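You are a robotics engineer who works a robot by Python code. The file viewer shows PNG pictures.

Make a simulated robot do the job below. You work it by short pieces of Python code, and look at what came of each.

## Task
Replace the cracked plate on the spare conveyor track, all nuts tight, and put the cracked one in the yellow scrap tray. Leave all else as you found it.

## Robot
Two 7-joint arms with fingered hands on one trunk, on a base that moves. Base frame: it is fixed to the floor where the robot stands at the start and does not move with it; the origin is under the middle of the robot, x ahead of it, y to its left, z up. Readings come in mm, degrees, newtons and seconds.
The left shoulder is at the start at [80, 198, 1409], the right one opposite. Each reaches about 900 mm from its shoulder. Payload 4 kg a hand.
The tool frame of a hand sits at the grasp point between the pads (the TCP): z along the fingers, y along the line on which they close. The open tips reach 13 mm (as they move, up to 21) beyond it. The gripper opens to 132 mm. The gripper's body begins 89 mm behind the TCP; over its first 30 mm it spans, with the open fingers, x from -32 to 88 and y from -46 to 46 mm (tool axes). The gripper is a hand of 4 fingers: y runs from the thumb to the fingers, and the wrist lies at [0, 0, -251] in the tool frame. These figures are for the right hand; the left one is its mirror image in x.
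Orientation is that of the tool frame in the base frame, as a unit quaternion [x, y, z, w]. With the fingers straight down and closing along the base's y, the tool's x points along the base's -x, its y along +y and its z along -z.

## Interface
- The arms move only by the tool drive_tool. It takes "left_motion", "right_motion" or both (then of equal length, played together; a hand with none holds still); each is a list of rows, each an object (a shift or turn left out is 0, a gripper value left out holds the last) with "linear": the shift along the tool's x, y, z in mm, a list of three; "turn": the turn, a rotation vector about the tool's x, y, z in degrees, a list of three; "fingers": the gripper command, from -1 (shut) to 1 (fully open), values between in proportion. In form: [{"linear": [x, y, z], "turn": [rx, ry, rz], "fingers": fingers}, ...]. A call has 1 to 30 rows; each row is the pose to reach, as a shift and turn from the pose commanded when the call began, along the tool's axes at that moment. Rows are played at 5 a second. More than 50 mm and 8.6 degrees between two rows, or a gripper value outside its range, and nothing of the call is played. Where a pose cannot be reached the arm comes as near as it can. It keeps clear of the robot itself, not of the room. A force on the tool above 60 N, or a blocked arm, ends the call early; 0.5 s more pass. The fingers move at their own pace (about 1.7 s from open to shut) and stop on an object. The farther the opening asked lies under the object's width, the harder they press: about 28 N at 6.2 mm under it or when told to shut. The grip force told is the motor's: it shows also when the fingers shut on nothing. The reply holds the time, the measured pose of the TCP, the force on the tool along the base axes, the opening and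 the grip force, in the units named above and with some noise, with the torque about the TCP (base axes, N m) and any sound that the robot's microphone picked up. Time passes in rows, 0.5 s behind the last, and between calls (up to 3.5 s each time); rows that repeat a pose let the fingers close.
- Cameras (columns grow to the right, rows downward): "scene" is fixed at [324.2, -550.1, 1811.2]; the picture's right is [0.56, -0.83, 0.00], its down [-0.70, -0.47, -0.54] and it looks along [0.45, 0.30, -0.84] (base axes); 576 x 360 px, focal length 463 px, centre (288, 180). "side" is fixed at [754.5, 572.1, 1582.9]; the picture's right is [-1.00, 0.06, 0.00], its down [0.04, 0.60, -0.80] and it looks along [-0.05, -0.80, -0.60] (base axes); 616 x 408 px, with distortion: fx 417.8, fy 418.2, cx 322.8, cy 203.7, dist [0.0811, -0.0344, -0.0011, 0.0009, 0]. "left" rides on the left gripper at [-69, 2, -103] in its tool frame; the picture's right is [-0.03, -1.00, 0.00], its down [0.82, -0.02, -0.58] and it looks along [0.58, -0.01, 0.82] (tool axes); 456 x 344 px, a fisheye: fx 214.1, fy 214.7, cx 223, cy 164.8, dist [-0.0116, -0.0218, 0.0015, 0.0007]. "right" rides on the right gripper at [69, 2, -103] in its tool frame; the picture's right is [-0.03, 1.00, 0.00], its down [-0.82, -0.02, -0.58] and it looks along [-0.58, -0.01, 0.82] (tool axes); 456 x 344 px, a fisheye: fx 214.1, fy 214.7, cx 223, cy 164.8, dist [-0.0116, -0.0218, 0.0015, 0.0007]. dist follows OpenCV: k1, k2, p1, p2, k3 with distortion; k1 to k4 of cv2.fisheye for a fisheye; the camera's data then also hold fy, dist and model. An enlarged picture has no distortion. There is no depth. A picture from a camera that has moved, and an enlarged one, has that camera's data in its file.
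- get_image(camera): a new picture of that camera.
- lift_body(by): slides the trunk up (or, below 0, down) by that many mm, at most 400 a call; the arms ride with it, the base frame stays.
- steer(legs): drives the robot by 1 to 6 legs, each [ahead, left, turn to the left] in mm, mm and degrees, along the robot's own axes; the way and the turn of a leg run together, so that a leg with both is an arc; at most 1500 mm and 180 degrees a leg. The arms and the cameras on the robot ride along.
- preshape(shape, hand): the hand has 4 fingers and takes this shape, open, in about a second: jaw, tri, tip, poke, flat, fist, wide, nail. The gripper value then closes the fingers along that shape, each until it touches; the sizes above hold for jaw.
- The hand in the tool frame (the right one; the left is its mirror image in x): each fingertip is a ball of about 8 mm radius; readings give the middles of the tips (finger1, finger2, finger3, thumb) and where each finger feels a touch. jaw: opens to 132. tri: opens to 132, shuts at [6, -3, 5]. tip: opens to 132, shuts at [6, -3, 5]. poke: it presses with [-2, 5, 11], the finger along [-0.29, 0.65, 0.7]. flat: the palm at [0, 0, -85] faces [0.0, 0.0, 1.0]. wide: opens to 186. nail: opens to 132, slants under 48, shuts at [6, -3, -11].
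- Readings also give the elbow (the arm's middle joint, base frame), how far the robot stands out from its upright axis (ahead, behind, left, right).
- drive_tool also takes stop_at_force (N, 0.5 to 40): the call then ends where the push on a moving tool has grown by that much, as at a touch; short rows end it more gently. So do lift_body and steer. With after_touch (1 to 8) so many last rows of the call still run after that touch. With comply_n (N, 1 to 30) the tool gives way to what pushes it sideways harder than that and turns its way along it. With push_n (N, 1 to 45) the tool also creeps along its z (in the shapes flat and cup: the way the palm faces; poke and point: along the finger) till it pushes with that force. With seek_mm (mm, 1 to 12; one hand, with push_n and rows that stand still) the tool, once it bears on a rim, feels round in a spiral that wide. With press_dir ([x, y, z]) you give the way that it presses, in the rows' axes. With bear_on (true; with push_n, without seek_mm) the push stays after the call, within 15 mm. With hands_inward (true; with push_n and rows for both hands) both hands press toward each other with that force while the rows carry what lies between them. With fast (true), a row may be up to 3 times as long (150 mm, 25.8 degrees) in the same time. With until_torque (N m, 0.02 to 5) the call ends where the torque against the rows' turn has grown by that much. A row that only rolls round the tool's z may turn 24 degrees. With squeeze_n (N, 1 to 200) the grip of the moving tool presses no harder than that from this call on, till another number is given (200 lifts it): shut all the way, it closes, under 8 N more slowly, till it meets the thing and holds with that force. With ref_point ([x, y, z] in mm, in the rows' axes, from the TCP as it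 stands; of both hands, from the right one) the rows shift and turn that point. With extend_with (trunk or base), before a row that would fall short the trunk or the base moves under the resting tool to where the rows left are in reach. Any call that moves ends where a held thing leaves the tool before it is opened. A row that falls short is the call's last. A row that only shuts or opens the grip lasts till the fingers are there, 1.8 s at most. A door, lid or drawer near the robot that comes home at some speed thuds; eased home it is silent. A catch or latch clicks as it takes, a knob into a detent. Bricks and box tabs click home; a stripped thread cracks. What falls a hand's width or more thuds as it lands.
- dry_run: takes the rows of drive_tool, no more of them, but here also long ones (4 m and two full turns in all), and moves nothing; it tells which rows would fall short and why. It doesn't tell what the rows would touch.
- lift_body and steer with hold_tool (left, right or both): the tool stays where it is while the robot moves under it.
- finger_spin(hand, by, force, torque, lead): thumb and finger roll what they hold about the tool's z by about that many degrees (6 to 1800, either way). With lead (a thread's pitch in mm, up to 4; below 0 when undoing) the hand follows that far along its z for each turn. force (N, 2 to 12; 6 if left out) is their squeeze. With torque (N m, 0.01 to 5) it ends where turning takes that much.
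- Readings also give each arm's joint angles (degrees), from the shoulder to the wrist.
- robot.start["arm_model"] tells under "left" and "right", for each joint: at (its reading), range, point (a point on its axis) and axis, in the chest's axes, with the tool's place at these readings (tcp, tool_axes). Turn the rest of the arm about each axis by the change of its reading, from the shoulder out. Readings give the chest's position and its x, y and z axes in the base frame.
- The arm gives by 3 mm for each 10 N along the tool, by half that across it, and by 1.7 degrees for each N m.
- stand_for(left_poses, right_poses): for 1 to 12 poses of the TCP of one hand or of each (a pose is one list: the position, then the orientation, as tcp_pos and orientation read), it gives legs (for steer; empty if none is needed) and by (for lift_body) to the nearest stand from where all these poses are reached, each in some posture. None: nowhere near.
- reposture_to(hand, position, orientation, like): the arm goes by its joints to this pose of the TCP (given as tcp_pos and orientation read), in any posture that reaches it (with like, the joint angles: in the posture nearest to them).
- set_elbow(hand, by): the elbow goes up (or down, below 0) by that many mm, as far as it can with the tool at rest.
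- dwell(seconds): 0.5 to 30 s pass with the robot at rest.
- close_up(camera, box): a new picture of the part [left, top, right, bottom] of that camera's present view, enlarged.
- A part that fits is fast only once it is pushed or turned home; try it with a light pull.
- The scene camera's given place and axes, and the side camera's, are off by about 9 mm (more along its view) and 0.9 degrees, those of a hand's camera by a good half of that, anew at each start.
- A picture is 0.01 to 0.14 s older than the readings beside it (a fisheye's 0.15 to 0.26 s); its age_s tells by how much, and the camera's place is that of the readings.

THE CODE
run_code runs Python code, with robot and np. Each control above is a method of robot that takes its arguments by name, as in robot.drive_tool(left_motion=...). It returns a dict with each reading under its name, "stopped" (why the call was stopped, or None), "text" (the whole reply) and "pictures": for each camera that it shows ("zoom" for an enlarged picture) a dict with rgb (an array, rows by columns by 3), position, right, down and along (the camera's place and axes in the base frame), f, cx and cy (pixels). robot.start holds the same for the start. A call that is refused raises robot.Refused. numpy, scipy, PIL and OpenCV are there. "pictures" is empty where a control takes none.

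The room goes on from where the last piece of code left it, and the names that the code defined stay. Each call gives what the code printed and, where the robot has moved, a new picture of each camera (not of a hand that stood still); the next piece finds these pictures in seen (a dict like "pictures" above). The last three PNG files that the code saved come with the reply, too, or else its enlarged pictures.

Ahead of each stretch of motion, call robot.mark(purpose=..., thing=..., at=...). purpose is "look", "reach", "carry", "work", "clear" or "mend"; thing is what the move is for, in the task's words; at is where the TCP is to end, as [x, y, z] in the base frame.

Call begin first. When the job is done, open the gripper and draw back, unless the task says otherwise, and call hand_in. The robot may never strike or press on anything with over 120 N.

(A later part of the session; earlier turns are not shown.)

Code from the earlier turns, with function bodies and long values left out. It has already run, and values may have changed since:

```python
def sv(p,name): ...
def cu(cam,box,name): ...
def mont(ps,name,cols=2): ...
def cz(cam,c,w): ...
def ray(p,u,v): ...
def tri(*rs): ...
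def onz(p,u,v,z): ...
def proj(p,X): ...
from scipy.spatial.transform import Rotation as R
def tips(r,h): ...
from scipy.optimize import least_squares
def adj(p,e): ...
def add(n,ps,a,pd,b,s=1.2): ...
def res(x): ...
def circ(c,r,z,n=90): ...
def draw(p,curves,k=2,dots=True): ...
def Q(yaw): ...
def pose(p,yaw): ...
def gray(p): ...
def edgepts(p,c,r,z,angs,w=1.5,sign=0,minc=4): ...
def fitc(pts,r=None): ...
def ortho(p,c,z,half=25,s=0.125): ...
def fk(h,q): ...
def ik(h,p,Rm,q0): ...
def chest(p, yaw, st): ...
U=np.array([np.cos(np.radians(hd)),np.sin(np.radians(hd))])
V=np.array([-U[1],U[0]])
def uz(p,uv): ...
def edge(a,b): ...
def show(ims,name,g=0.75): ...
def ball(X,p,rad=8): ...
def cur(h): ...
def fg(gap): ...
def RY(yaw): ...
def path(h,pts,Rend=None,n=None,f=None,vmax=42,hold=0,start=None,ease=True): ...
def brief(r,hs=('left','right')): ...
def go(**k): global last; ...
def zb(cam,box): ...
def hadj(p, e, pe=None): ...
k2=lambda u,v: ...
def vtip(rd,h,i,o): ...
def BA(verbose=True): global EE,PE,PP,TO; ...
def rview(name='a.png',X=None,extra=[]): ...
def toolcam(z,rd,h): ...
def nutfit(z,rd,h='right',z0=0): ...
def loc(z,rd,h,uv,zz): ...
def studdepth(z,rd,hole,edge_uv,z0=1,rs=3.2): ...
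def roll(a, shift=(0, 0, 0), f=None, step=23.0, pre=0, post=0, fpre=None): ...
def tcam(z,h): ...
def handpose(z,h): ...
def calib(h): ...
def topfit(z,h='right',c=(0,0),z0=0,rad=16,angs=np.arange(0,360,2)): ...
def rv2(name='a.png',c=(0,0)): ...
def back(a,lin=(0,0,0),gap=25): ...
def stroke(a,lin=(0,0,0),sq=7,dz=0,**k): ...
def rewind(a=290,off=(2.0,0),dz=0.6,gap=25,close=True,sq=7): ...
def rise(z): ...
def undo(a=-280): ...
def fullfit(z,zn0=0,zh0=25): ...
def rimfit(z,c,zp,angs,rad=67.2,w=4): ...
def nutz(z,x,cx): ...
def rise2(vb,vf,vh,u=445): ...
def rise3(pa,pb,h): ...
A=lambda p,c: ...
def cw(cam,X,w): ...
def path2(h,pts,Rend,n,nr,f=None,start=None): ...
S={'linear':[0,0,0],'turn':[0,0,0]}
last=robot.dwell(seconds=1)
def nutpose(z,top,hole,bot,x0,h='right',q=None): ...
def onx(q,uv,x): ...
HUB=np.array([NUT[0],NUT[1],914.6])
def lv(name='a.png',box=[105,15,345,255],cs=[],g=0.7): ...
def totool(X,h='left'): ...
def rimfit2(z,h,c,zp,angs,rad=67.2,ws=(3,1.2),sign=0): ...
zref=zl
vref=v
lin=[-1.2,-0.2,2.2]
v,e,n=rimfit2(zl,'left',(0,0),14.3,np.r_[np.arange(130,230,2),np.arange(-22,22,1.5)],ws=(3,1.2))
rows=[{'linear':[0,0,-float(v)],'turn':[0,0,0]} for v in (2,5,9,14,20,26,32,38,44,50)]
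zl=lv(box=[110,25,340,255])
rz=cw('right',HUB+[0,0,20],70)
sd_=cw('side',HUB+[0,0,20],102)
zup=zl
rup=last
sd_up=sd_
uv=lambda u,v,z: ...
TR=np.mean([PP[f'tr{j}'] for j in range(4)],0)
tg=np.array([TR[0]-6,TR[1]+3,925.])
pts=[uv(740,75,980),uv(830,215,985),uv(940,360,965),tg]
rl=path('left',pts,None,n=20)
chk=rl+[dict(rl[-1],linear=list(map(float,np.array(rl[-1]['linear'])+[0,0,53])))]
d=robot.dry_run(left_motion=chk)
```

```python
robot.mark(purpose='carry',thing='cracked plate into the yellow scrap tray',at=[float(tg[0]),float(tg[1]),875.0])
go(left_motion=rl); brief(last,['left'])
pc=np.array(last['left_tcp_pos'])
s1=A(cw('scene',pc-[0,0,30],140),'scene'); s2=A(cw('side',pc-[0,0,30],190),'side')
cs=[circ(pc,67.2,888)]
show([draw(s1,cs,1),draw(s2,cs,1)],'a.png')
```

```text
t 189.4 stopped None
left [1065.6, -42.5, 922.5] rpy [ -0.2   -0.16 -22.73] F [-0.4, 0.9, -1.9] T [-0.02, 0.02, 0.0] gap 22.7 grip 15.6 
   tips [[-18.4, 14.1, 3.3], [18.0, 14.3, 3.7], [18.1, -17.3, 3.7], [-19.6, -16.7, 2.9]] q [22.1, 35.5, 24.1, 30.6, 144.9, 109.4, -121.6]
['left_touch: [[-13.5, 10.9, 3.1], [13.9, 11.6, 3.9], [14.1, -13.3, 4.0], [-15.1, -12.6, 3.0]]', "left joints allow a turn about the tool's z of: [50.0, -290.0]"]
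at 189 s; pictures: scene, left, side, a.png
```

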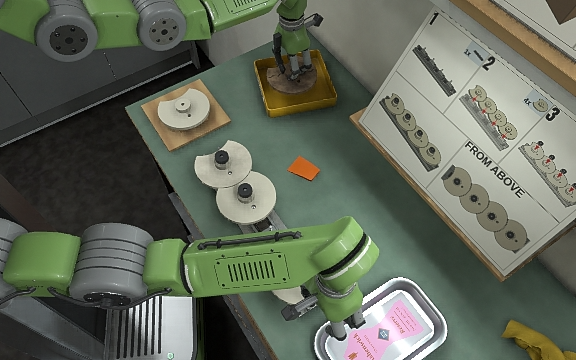

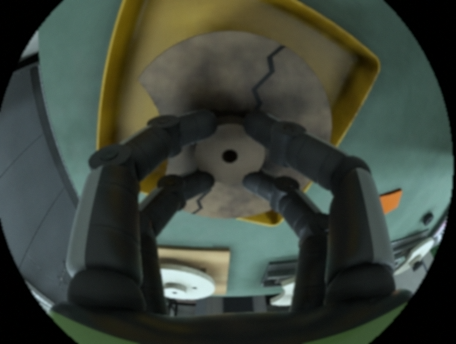

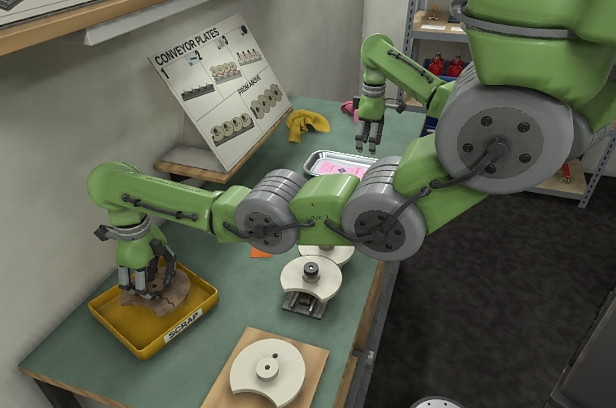

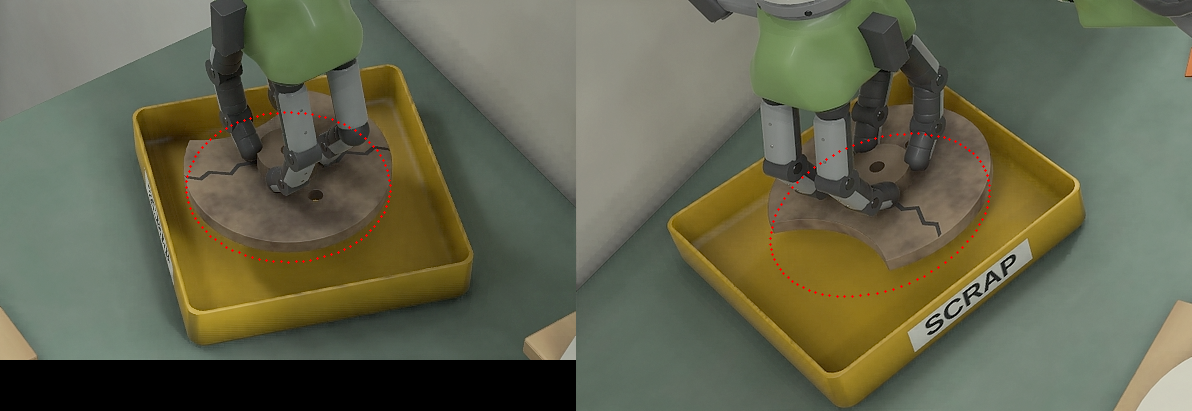

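```python
rows=[{'linear':[0,0,float(v)],'turn':[0,0,0]} for v in (6,18,30,38)]
go(left_motion=rows)
go(left_motion=[{'linear':[0,0,float(v)],'turn':[0,0,0]} for v in np.arange(3,19,2.5)],stop_at_force=4); brief(last,['left'])
if last['stopped']:
    robot.mark(purpose='clear',thing='cracked plate in the yellow scrap tray',at=[float(tg[0]),float(tg[1]),930.0])
    go(left_motion=[dict(S,fingers=fg(50)),dict(S,fingers=fg(50))]); brief(last,['left'])
zl=lv(box=[110,25,340,255])
rz=cw('right',HUB+[0,0,-10],70); s1=cw('scene',HUB+[0,0,-10],96); show([draw(rz,[],1),draw(s1,[],1)],'b.png')
```

```text
t 193.1 stopped stopped in row 6 (left hand): the force on the tool changed by as much as was asked; the commanded pose now lies on the row's line, as far along as the tool got
left [1064.0, -45.6, 877.6] rpy [ -0.25   0.07 -22.6 ] F [0.1, -0.2, -0.2] T [-0.02, 0.05, 0.01] gap 22.7 grip 15.8 
   tips [[-18.4, 14.1, 3.3], [18.0, 14.3, 3.7], [18.1, -17.3, 3.7], [-19.2, -15.1, 2.8]] q [21.9, 40.3, 15.0, 27.7, 149.6, 99.5, -116.8]
['left_touch: [[-14.1, 11.8, 4.4], [14.1, 11.3, 4.2], [14.5, -13.8, 4.2], [-16.0, -13.3, 3.3]]', "left joints allow a turn about the tool's z of: [60.0, -290.0]", "stopped in row 6 (left hand): the force on the tool changed by as much as was asked; the commanded pose now lies on the row's line, as far along as the tool got"]
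t 194.6 stopped None
left [1063.5, -43.3, 878.1] rpy [ -0.22  -0.04 -22.6 ] F [0.1, 0.1, 0.1] T [0.03, 0.03, 0.03] gap 52.0 grip 0.1 
   tips [[-17.2, 32.6, 4.9], [18.2, 32.7, 4.9], [18.7, -33.1, 5.1], [-18.9, -33.3, 5.1]] q [21.9, 40.2, 15.1, 27.8, 149.6, 99.5, -116.8]
['left_mean force: [0.0, 0.04, 0.15]', 'left_touch: [-, [20.0, 33.4, 13.5], -, -]', 'right_mean force: [0.13, -0.08, -0.15]', "left joints allow a turn about the tool's z of: [60.0, -290.0]"]
at 195 s; pictures: scene, left, side, a.png, b.png
```

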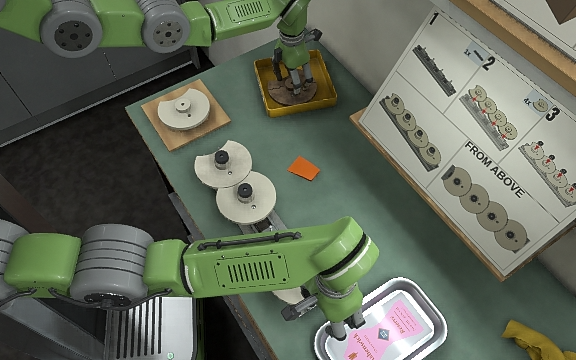

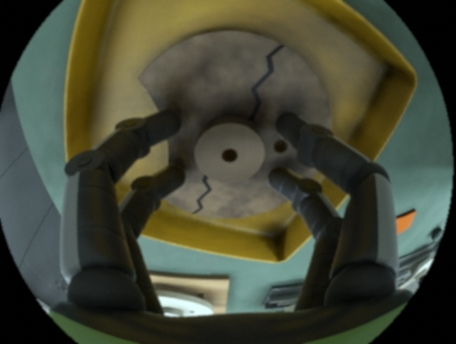

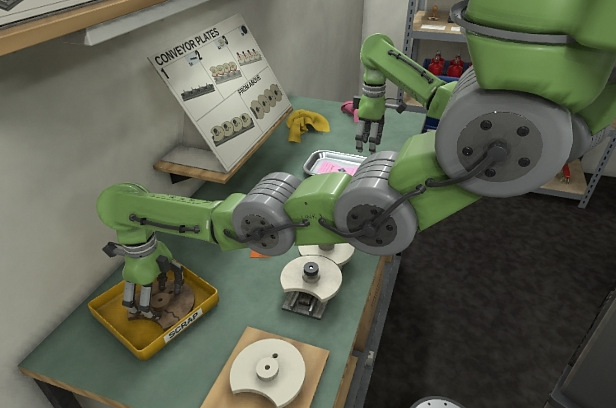

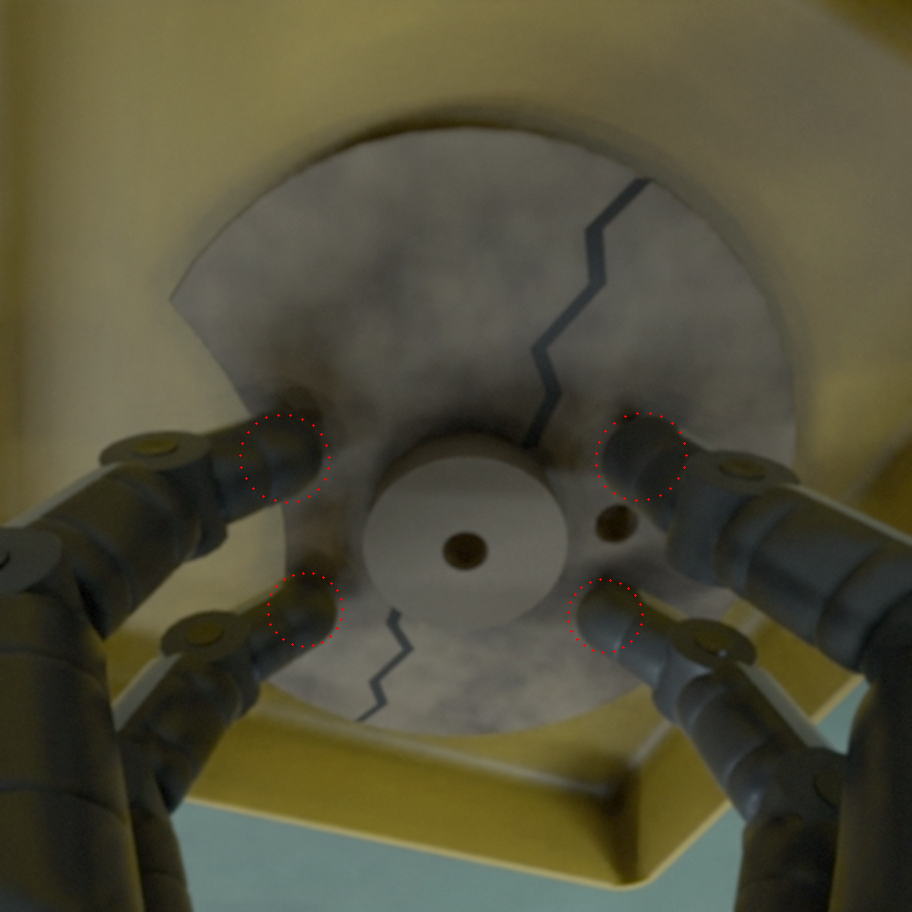

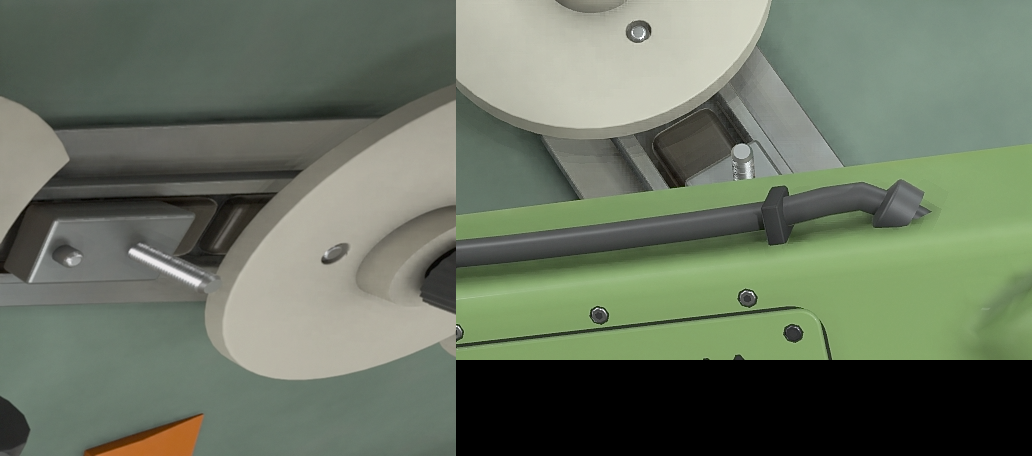

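```python
SP=PP['sh'].copy(); p0,_=cur('left')
robot.mark(purpose='reach',thing='spare plate',at=[float(SP[0]),float(SP[1]),897.0])
rl=path('left',[p0+[-1,1,28],p0+[-28,20,68],[920,66,955],[SP[0]+8,SP[1]-6,943],[SP[0],SP[1],930]],RY(-22.4),n=14,f=(fg(50),fg(44)))
go(left_motion=rl); brief(last,['left'])
c=totool(SP); print(c)
zl=lv(cs=[circ(c,19.6,c[2],40),circ(c,67.2,c[2]+12)])
```

```text
t 197.9 stopped stopped in row 13 (left hand): the arm was blocked (arm near the robot's body); the commanded pose is now the measured one
left [847.1, 121.8, 952.8] rpy [  0.09  -0.45 -22.15] F [-0.1, 0.7, -0.3] T [-0.03, 0.02, 0.0] gap 45.8 grip 0.1 
   tips [[-17.6, 31.6, 5.1], [18.3, 30.1, 4.9], [18.3, -31.2, 5.7], [-19.4, -31.0, 5.0]] q [31.6, -40.9, 69.5, 80.9, 126.0, 140.0, -149.4]
["left joints allow a turn about the tool's z of: [10.0, -340.0]", 'stops so far: 1', "stopped in row 13 (left hand): the arm was blocked (arm near the robot's body); the commanded pose is now the measured one"]
[25.96  6.49 56.18]
at 198 s; pictures: scene, left, side, a.png
```

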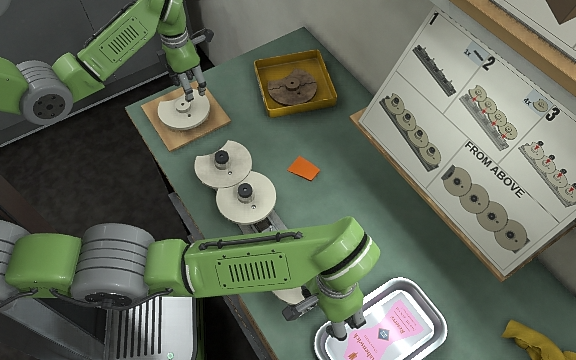

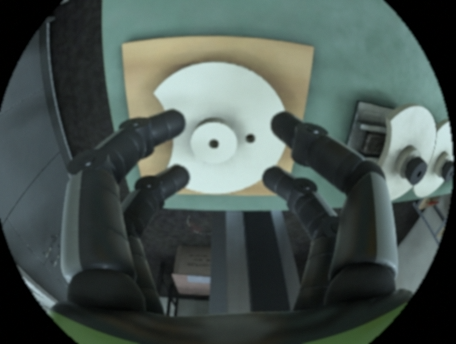

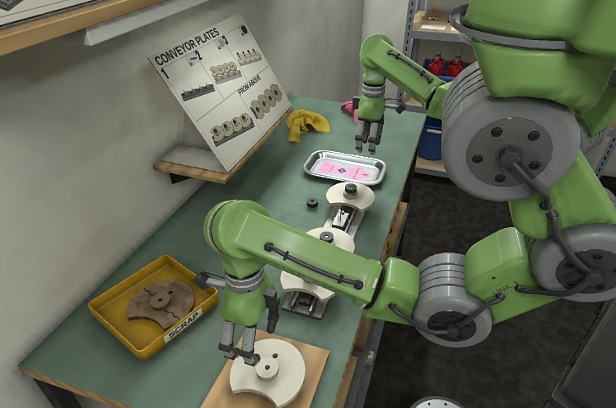

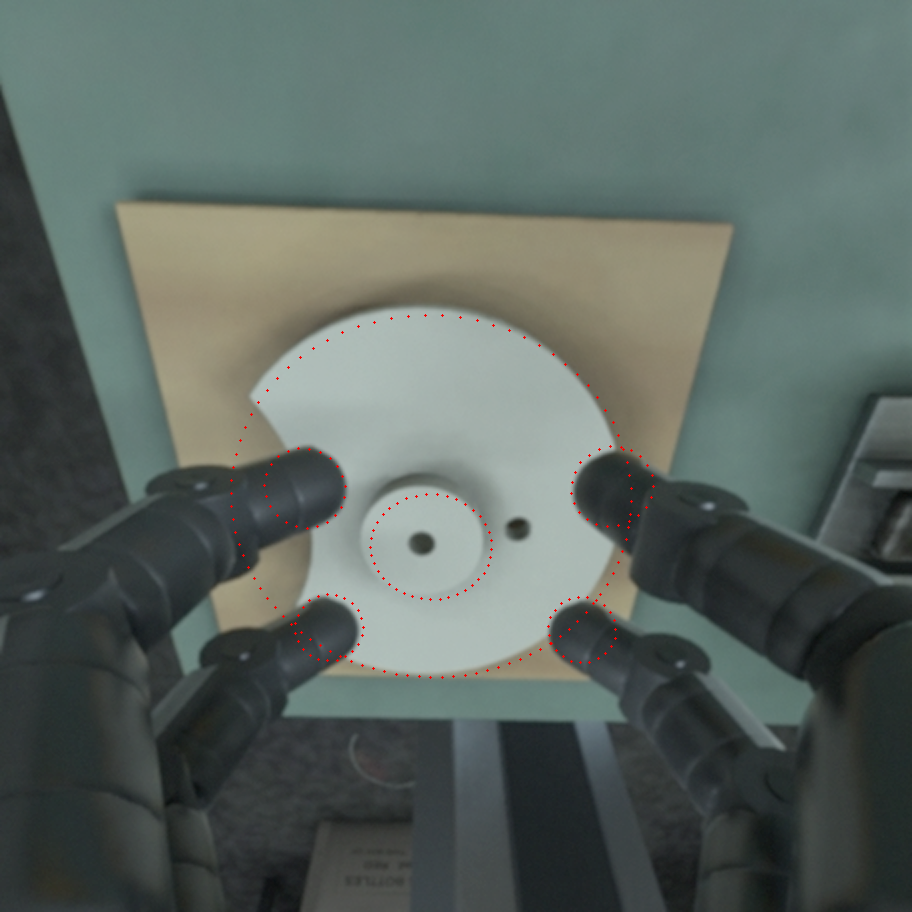

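```python
v,e,n=rimfit2(zl,'left',(23.5,9),c[2]+12,np.r_[np.arange(135,250,2),np.arange(-35,25,1.5)],ws=(4,2,1.2),sign=-1); print(v,e,n)
q=tcam(zl,'left'); hh=onz(q,*k2(422,543),v[2]-12); ph=onz(q,*k2(517.5,528.5),v[2]); ta=onz(q,*k2(250,397),v[2]); print(hh,ph,ta)
p0,R0_=cur('left'); print(p0+R0_.apply(hh))
print(last['text'])
for tz in (925,898):
    rl=path('left',[[SP[0]+3,SP[1]+2,tz]],None,n=5)
    print(robot.dry_run(left_motion=rl)['text'])
```

```text
[24.2   9.59 68.27] 0.1426395581233919 95
[23.53  9.36 56.27] [ 23.91 -22.89  68.27] [-18.04  60.69  68.27]
[829.28 139.26 896.36]
t: 197.9
left_tcp_pos: [847.1, 121.8, 952.8]
left_orientation: [0.192, 0.981, 0.0, 0.004]
left_contact_force: [-0.1, 0.7, -0.3]
left_ft_torque: [-0.03, 0.02, 0.0]
left_finger_gap: 45.8
left_grasp_force: 0.1
left_shape: jaw
left_fingertips: [[-17.6, 31.6, 5.1], [18.3, 30.1, 4.9], [18.3, -31.2, 5.7], [-19.4, -31.0, 5.0]]
left_joint angles: [31.6, -40.9, 69.5, 80.9, 126.0, 140.0, -149.4]
left_elbow: [557.7, 207.3, 1137.9]
right_tcp_pos: [555.8, -469.4, 1002.3]
right_orientation: [0.197, 0.98, -0.002, 0.0]
right_contact_force: [-0.8, -0.5, 0.8]
right_ft_torque: [-0.01, -0.03, 0.03]
right_finger_gap: 39.6
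right_grasp_force: 0.0
right_shape: tip
right_fingertips: [[17.6, 28.3, 5.1], [-18.2, 27.3, 5.5], [-18.2, -27.9, 4.8], [19.2, -28.1, 4.8]]
right_joint angles: [6.4, 10.5, 63.7, 29.5, 46.9, -129.9, -75.1]
right_elbow: [377.2, -220.7, 1221.8]
left joints allow a turn about the tool's z of: [10.0, -340.0]
trunk travel left (down, up): [-804.0, 36.0]
robot x, y, heading: [351.1, 140.2, -48.3]
stands out: [648.0, 275.0, 429.0, 326.0]
chest position: [356.2, 135.4, 1394.8]
chest axes: [[0.6657, -0.7462, -0.0031], [0.7462, 0.6658, -0.0005], [0.0024, -0.0019, 1.0]]
stops so far: 1
stopped in row 13 (left hand): the arm was blocked (arm near the robot's body); the commanded pose is now the measured one
every row is in reach
left fingertips at the last pose, as now bent (base frame): [[858.0, 161.0, 920.0], [824.0, 175.0, 919.0], [801.0, 117.0, 919.0], [835.0, 103.0, 920.0]]
every row is in reach
left fingertips at the last pose, as now bent (base frame): [[858.0, 161.0, 893.0], [824.0, 175.0, 892.0], [801.0, 117.0, 892.0], [835.0, 103.0, 893.0]]
at 198 s; pictures: scene, side
```

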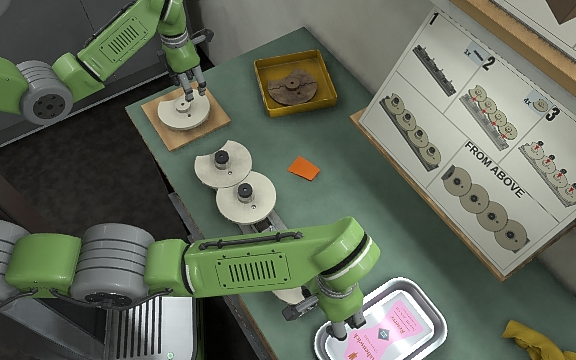

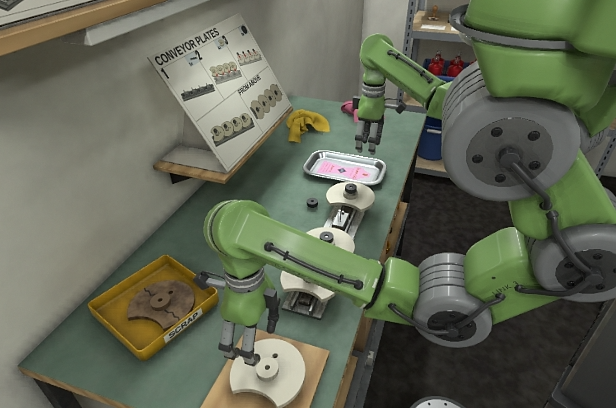

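```python
p0,R0_=cur('left'); fin=p0+R0_.apply([23.6,9.4,53.0])
rl=path('left',[p0+R0_.apply([17,7,20]),p0+R0_.apply([23.3,9.3,38]),fin],RY(-22.4),n=9,f=fg(44))
go(left_motion=rl); brief(last,['left'])
zl=lv(box=[110,25,340,255],cs=[circ((0,0),19.6,2,40),circ((0,0),67.2,14)])
ANG=np.r_[np.arange(130,230,2),np.arange(-22,22,1.5)]
v,e,n=rimfit2(zl,'left',(0,0),15,ANG,ws=(4,2,1.2),sign=-1); print(v,e,n)
```

```text
t 200.7 stopped None
left [829.0, 138.6, 898.9] rpy [ -0.25   0.07 -22.01] F [-0.1, -0.6, -0.8] T [0.03, -0.01, -0.03] gap 45.8 grip 0.0 
   tips [[-17.6, 31.6, 5.1], [18.3, 30.1, 4.9], [18.3, -31.2, 5.7], [-19.4, -31.0, 5.0]] q [34.2, -40.4, 58.4, 85.6, 133.3, 130.2, -145.1]
["left joints allow a turn about the tool's z of: [20.0, -330.0]", 'stops so far: 1']
[ 1.13  0.37 16.12] 0.05503355362873208 80
at 201 s; pictures: scene, left, side, a.png
```

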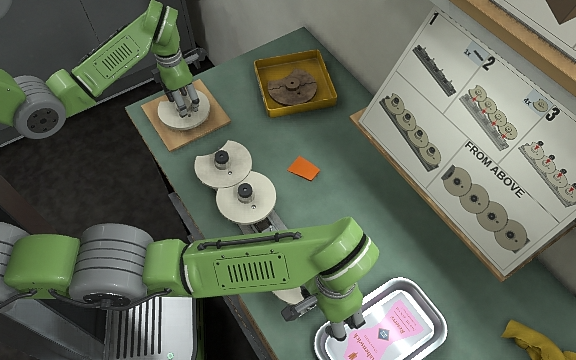

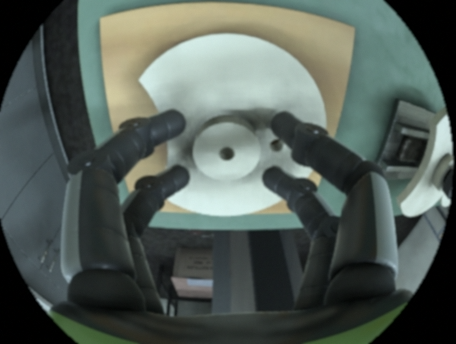

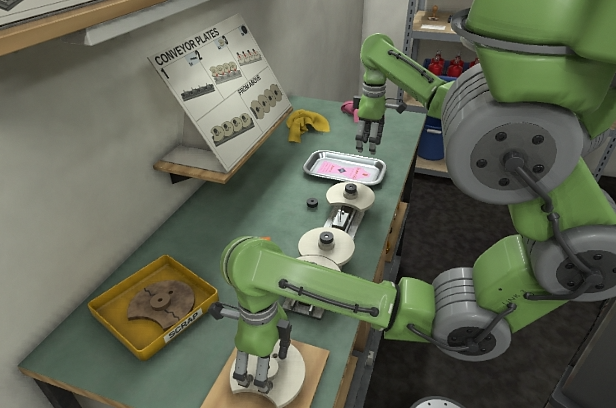

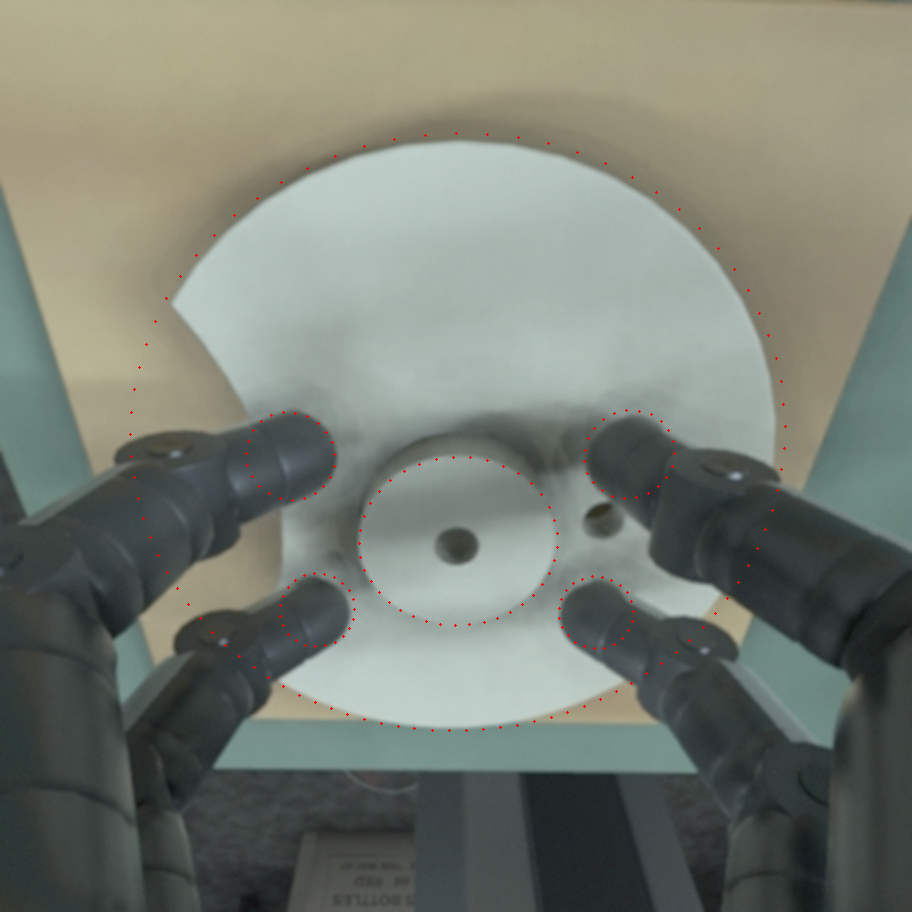

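```python
lin=[0.8,0.4,2.3]
rows=[{'linear':lin,'turn':[0,0,0],'fingers':fg(34)}]+[{'linear':lin,'turn':[0,0,0],'fingers':fg(18)} for _ in range(4)]
go(left_motion=rows,squeeze_n=16); brief(last,['left'])
zl=lv(box=[110,25,340,255])
v,e,n=rimfit2(zl,'left',(0,0),13,ANG,ws=(3,1.2),sign=-1); print(v,e,n)
p0,R0_=cur('left')
pts=[p0+[2,-2,16],p0+[16,-32,50],[815,-20,980],[715,-190,982],[rup['left_tcp_pos'][0]+3,rup['left_tcp_pos'][1]+6,973],np.array(rup['left_tcp_pos'])+[0,0,-2]]
rl=path('left',pts,R.from_quat(rup['left_orientation']),n=22)
print(robot.dry_run(left_motion=rl)['text'])
```

```text
t 202.4 stopped None
left [829.1, 138.0, 896.5] rpy [ -0.25   0.07 -22.01] F [-0.5, 0.0, 1.0] T [0.0, 0.02, 0.0] gap 21.2 grip 10.9 
   tips [[-16.9, 15.3, 3.9], [18.1, 16.5, 4.0], [18.3, -17.2, 4.2], [-19.5, -14.8, 3.3]] q [34.3, -40.1, 57.8, 85.5, 133.7, 129.6, -144.8]
['left_mean force: [0.22, 0.46, 0.16]', 'left_touch: [[-14.6, 12.2, 4.2], [14.7, 14.4, 3.5], [14.5, -14.7, 4.2], [-14.2, -12.6, 3.4]]', 'right_mean force: [0.0, 0.09, 0.01]', "left joints allow a turn about the tool's z of: [20.0, -330.0]", 'stops so far: 1']
[-0.09  0.01 12.56] 0.049406362385823854 80
every row is in reach
left fingertips at the last pose, as now bent (base frame): [[677.0, -257.0, 959.0], [644.0, -241.0, 958.0], [631.0, -273.0, 958.0], [666.0, -285.0, 959.0]]
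at 202 s; pictures: scene, left, side, a.png
```

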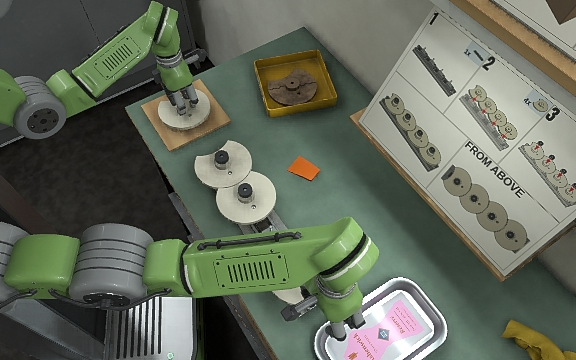

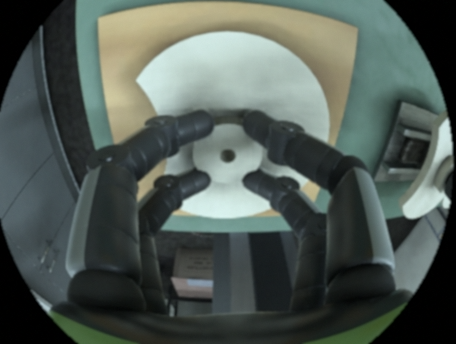

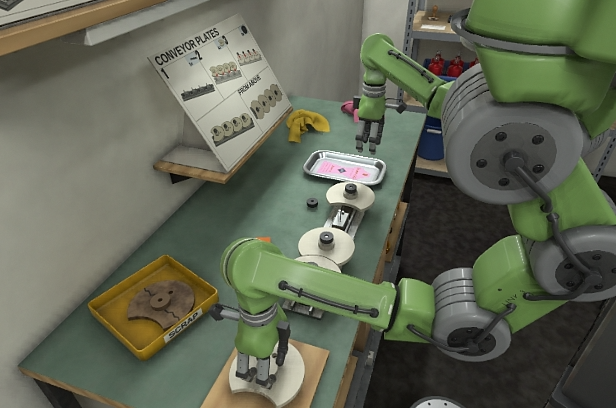

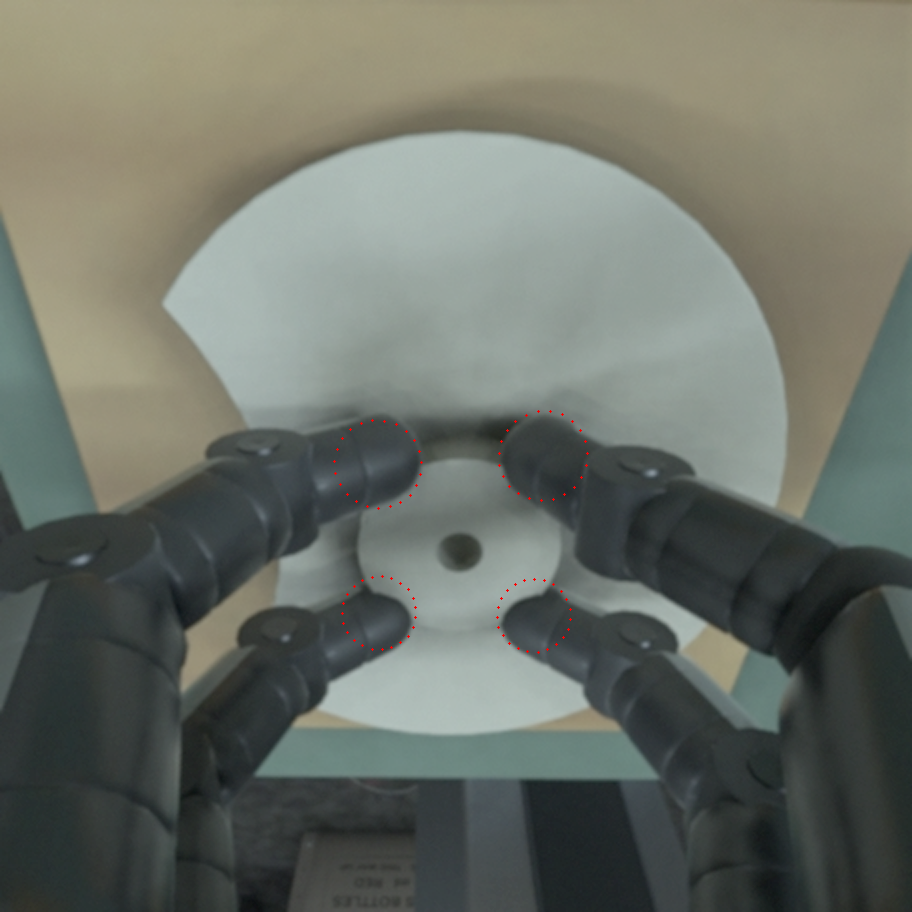

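```python
robot.mark(purpose='carry',thing='spare plate onto the track',at=[float(HUB[0])+2,float(HUB[1]),915.0])
go(left_motion=rl); brief(last,['left'])
zl=lv(box=[110,25,340,255])
rz=cw('right',HUB+[0,0,20],70); sd_=cw('side',HUB+[0,0,20],102); show([draw(sd_up,[],1),draw(sd_,[],1)],'b.png'); show([draw(rz,[],2)],'c.png')
```

```text
t 207.3 stopped None
left [653.1, -266.3, 962.1] rpy [  0.09  -0.45 -23.07] F [1.0, 0.2, -2.9] T [0.02, -0.03, 0.02] gap 21.7 grip 16.0 
   tips [[-17.7, 15.4, 2.3], [17.9, 16.1, 4.0], [17.7, -15.7, 3.6], [-19.1, -14.4, 3.7]] q [-30.3, 9.5, 41.2, 57.9, 126.6, 138.7, -87.8]
['left_touch: [[-14.2, 12.6, 4.5], [13.6, 14.0, 4.3], [13.3, -13.1, 3.7], [-15.3, -11.6, 2.6]]', "left joints allow a turn about the tool's z of: [90.0, -270.0]", 'stops so far: 1']
at 207 s; pictures: scene, left, side, a.png, b.png, c.png
```

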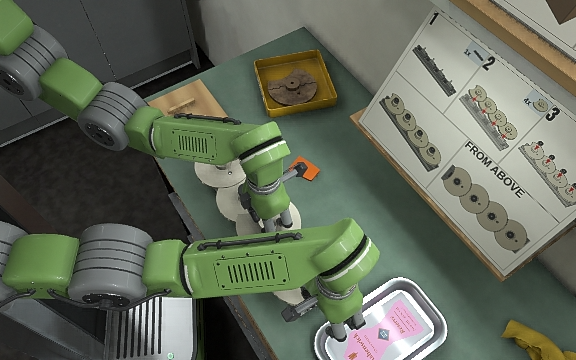

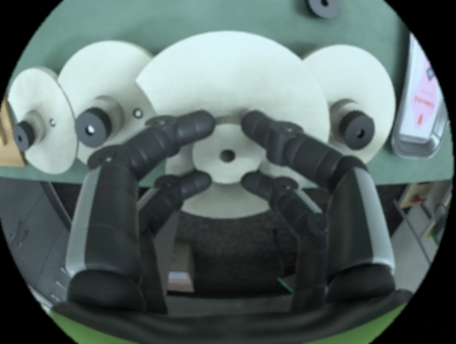

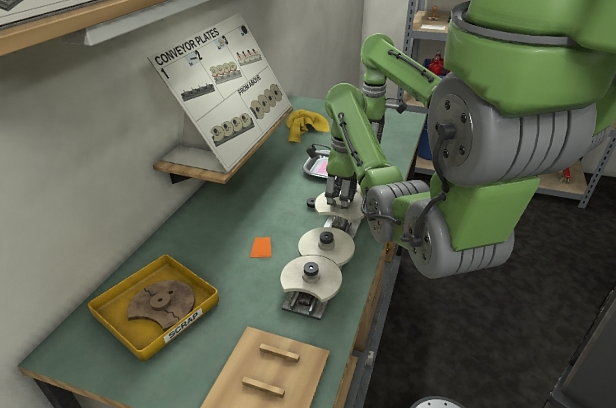

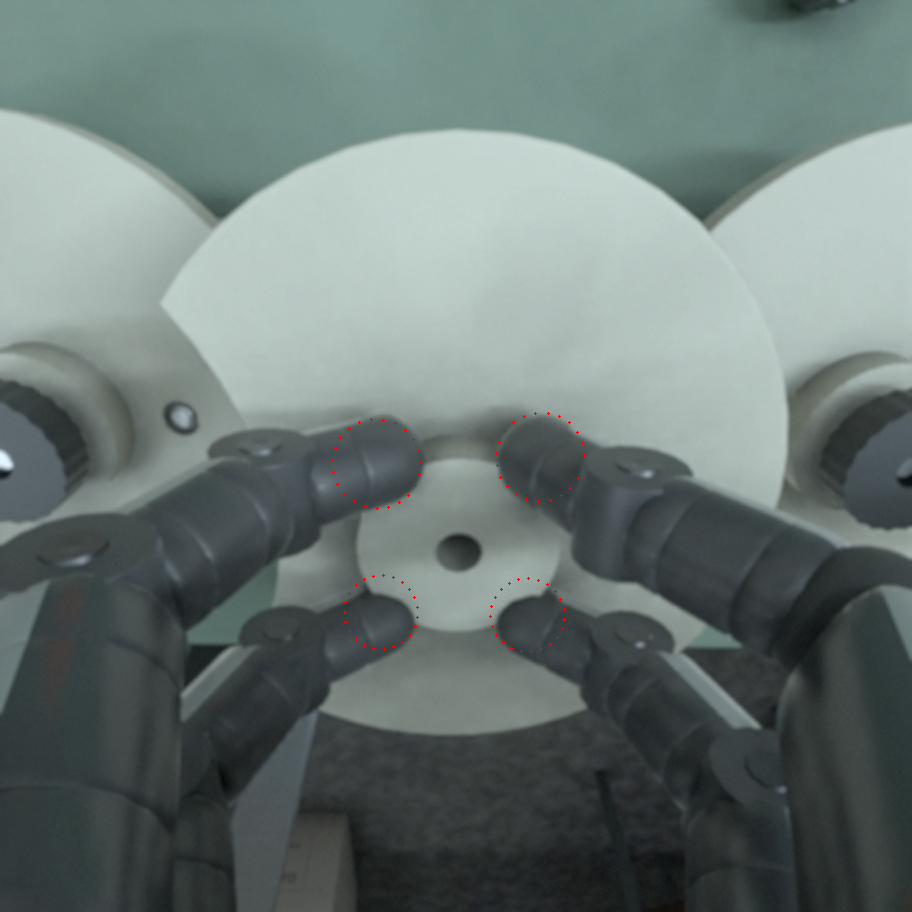

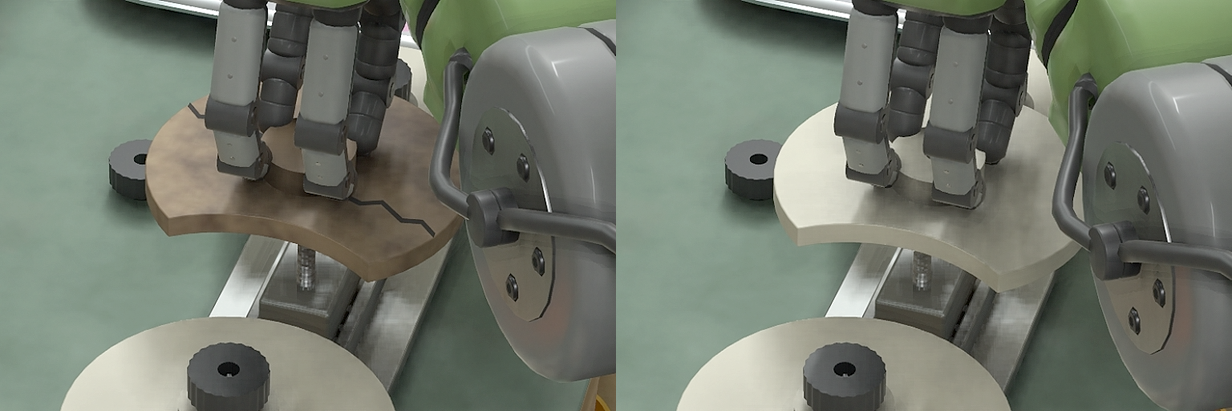

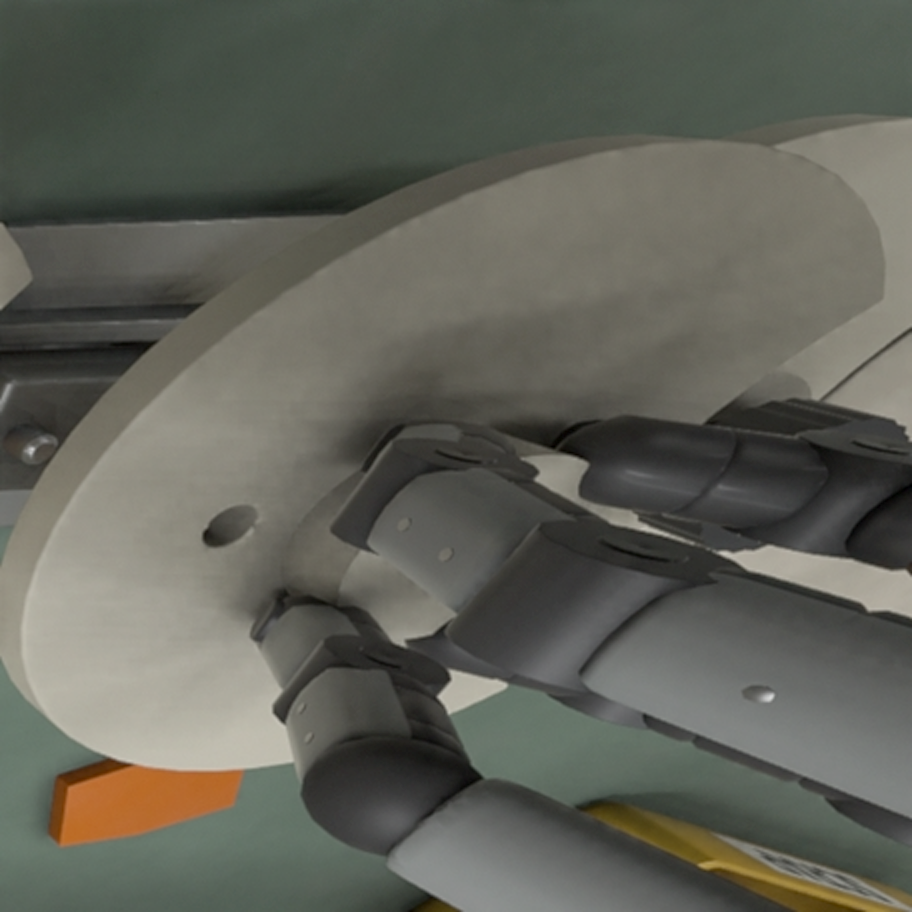

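```python
def holefit(q,c,z,rad=4.3,sign=+1):
    for w in (3,1.2,0.8):
        pts=edgepts(q,c,rad,z,np.arange(0,360,6),w,sign,2); x,e,n=fitc(pts); c=x[:2]
    return np.r_[x[:2],z],x[2],e
def nutcirc(q,c,z,angs=np.arange(0,360,3)):
    for w in (2.5,1.0):
        pts=edgepts(q,c,15.8,z,angs,w,0,2); x,e,n=fitc(pts); c=x[:2]
    return np.r_[x[:2],z],x[2],e
def align(tipuv,name='a.png'):
    ca,cb=totool(PP['n1']),totool(PP['n3'])
    za=cw('left',PP['n1'],60); zb_=cw('left',PP['n3'],60); zc=zb('left',[110,25,340,255])
    qa,qb,qc=tcam(za,'left'),tcam(zb_,'left'),tcam(zc,'left')
    return ca,cb,qa,qb,qc
ca,cb,qa,qb,qc=align(None)
show([draw(qa,[circ(ca,4.3,ca[2],16)],1),draw(qb,[circ(cb,4.3,cb[2],16)],1)],'a.png',0.6)
v,e,n=rimfit2(qc,'left',(0,0),12.5,np.r_[np.arange(150,215,2),np.arange(-22,22,1.5)],ws=(3,1.2),sign=-1); print(v,e,n)
print(holefit(qc,(-0.5,0),0.5), holefit(tcam(zup,'left'),(-0.5,-0.8),0.0))
print(rimfit2(zup,'left',(0,0),12,np.r_[np.arange(150,215,2),np.arange(-22,22,1.5)],ws=(3,1.2)))
print(ca,cb)
```

```text
[-0.36  0.27 12.24] 0.10474778148871167 63
(array([ 0.01, -0.07,  0.5 ]), np.float64(4.4582309411174705), np.float64(0.040548164541539755)) (array([-0.2, -1.2,  0. ]), np.float64(4.441048466507134), np.float64(0.038404570137189786))
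(array([-0.1 , -0.82, 11.86]), np.float64(0.12507027248632596), 60)
[ -1.37 107.62  29.7 ] [  -3.92 -106.72   29.41]
at 207 s; pictures: a.png
```

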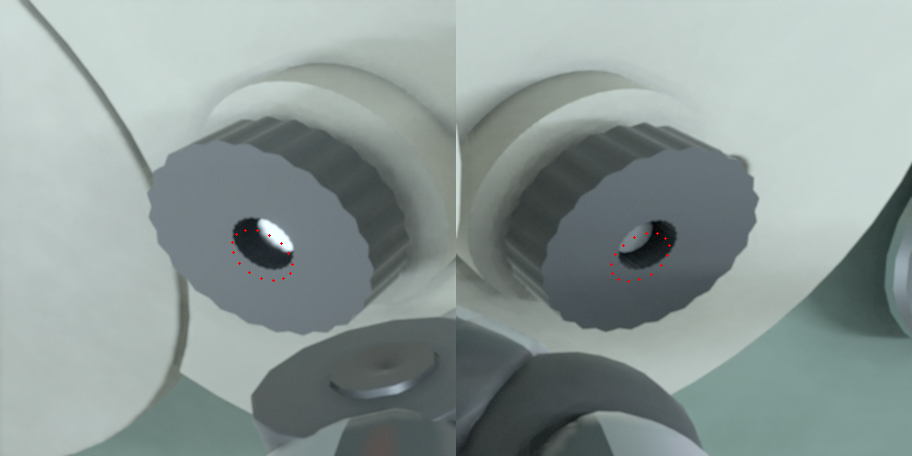

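```python
def pair(qa,ua,qb,ub,L=214.7):
    f=lambda z:[np.linalg.norm(onz(qa,*ua,z[0])-onz(qb,*ub,z[0]))-L]
    z=least_squares(f,[25.]).x[0]; a,b=onz(qa,*ua,z),onz(qb,*ub,z); d=a-b
    return (a+b)/2,np.degrees(np.arctan2(-d[0],d[1]))
print('now',pair(qa,(263,243),qb,(647.5-456,245)))
qr=tcam(zref,'left'); print('ref',pair(qr,k2(22,513),qr,k2(882,530)))
qu=tcam(zup,'left'); print('up ',pair(qu,k2(6,476),qu,k2(892,490)))
def tipang(q,uv,c,z):
    t=onz(q,*k2(*uv),z); d=t[:2]-np.array(c[:2]); return np.degrees(np.arctan2(-d[0],d[1])),np.linalg.norm(d)
print('tip now',tipang(qc,(161,303),(-0.2,0.1),12.3),'tip up',tipang(qu,(169,298),(-0.15,-1.0),11.9),'tip ref',tipang(qr,(249,314),vref,vref[2]))
print('hub ref',fitc(edgepts(qr,vref[:2],19.6,vref[2]-12,np.arange(0,360,4),1.5,0,2)))
print('hub now',fitc(edgepts(qc,(0,0),19.6,0.3,np.r_[np.arange(165,196,3),np.arange(-15,16,3),np.arange(75,106,3),np.arange(255,286,3)],1.5,0,2)))
# side camera: plate corners, old (aligned) against new
so,sn=A(sd_up,'side'),A(sd_,'side')
for a,b in [((169,236),(799-616,245)),((367,281),(998-616,291))]:
    print(onz(so,*a,945.0),onz(sn,*b,945.0-3.3))
```

```text
now (array([-4.47, -0.33, 30.22]), np.float64(-0.6616901828231121))
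ref (array([-1.27, -0.45, 23.44]), np.float64(0.002712958763192294))
up  (array([ 1.32,  0.53, 33.73]), np.float64(-0.26306514605184383))
tip now (np.float64(38.8509531035865), np.float64(67.03630102360458)) tip up (np.float64(39.82260605650836), np.float64(67.16266996514558)) tip ref (np.float64(38.57349843060383), np.float64(67.20228598735913))
hub ref (array([-1.  , -0.32, 19.9 ]), np.float64(0.06878317132049716), 88)
hub now (array([-0.14, -0.01, 19.88]), np.float64(0.02764913413588488), 41)
[ 715.93 -236.68  945.  ] [ 710.37 -234.56  941.7 ]
[ 638.99 -202.4   945.  ] [ 633.18 -199.76  941.7 ]
at 207 s; pictures: none, as the robot has not moved
```

```python
rows=[{'linear':[-4.2*k,-0.2*k,10.0*m],'turn':[0,0,-0.95*k]} for k,m in ((0.5,0.25),(0.9,0.65),(1,1))]
go(left_motion=rows); brief(last,['left'])
def nuthole(cam,X):
    z=cw(cam,X,60); q=tcam(z,cam); return z,q
def topc(q,c0):
    # fit the knurled top's outline and then the hole, on the plane z=c0[2]
    c=np.array(c0[:2]); 
    for w in (3.5,2,1.0):
        pts=edgepts(q,c,4.3,c0[2],np.arange(0,360,5),w*0.7,0,2); x,e,n=fitc(pts,4.3); c=x[:2]
    return proj(q,np.r_[c,c0[2]])[0],e
ca,cb,qa,qb,qc=align(None)
show([draw(qa,[],1),draw(qb,[],1)],'a.png',0.6)
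print(holefit(qc,(-0.5,0),0.5)); show([draw(qc,[],2)],'b.png')
```

```text
t 208.4 stopped None
left [658.6, -267.0, 952.2] rpy [  0.38  -0.16 -22.37] F [-0.3, -0.5, -2.1] T [0.05, 0.0, 0.0] gap 21.7 grip 15.6 
   tips [[-17.7, 15.4, 2.3], [17.9, 16.1, 4.0], [17.7, -15.7, 3.6], [-19.1, -14.4, 3.7]] q [-29.8, 10.7, 38.7, 57.6, 128.4, 136.3, -85.7]
['left_touch: [[-14.4, 11.3, 3.7], [14.0, 12.9, 4.3], [14.9, -13.3, 3.7], [-14.5, -11.1, 3.0]]', "left joints allow a turn about the tool's z of: [90.0, -260.0]", 'stops so far: 1']
(array([-0.01, -0.02,  0.5 ]), np.float64(4.464448109433046), np.float64(0.030077933673880786))
at 208 s; pictures: scene, left, side, a.png, b.png
```

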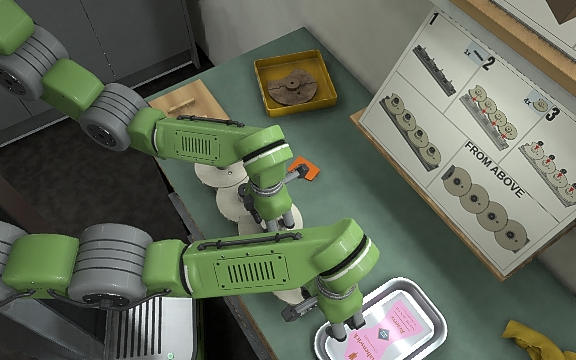

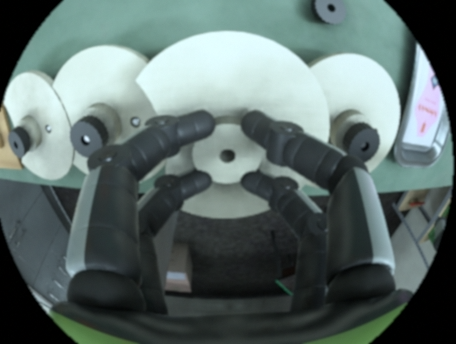

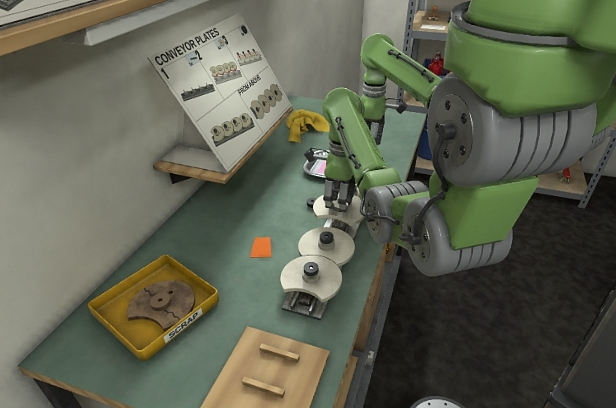

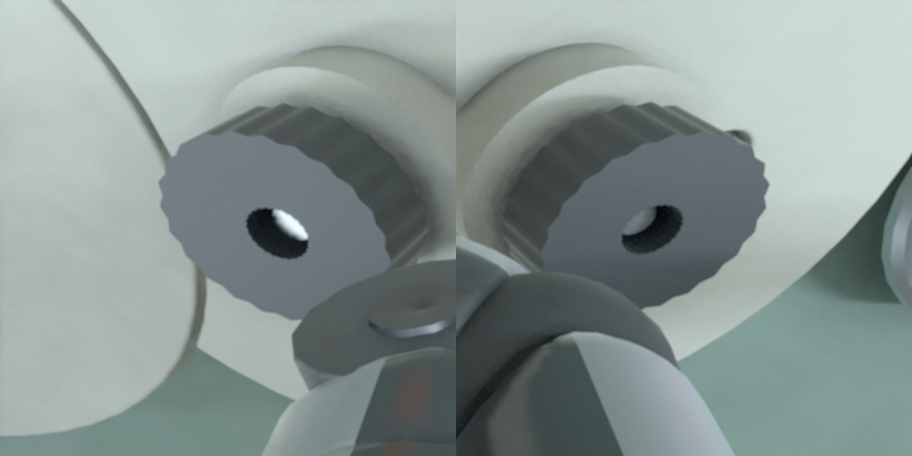

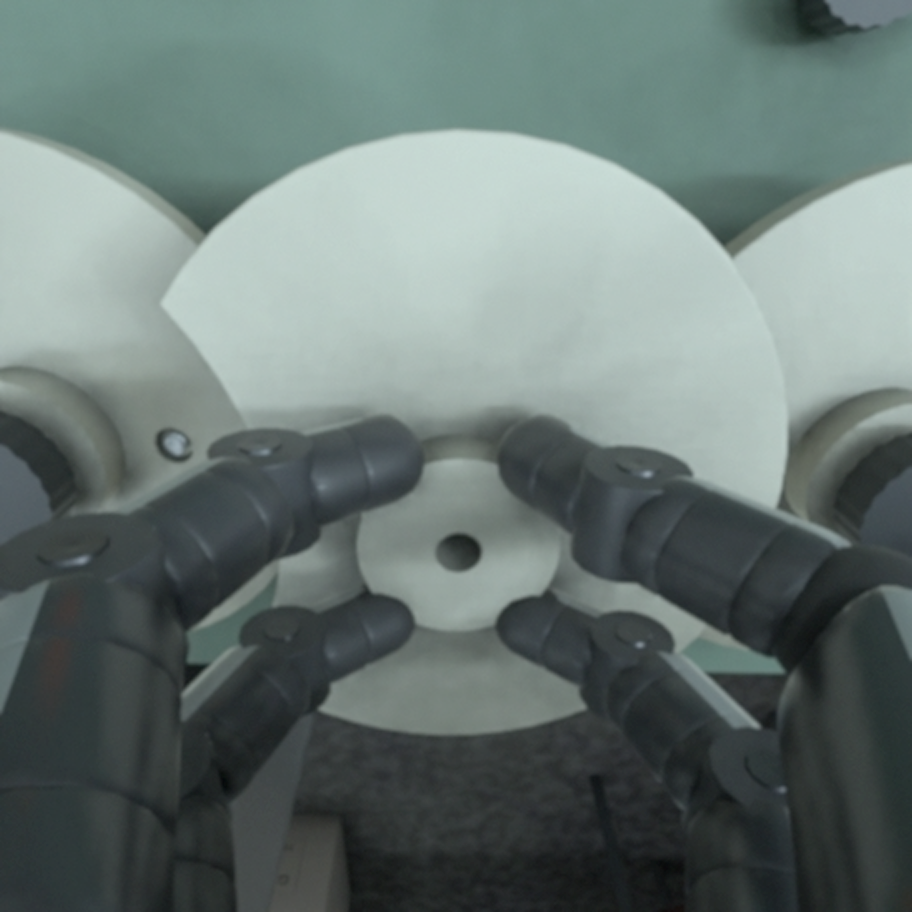

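```python
print('now',pair(qa,(277.5,233),qb,(652.5-456,229)))
```

```text
now (array([ 0.15, -1.22, 20.16]), np.float64(0.1279787045729735))
at 208 s; pictures: none, as the robot has not moved
```

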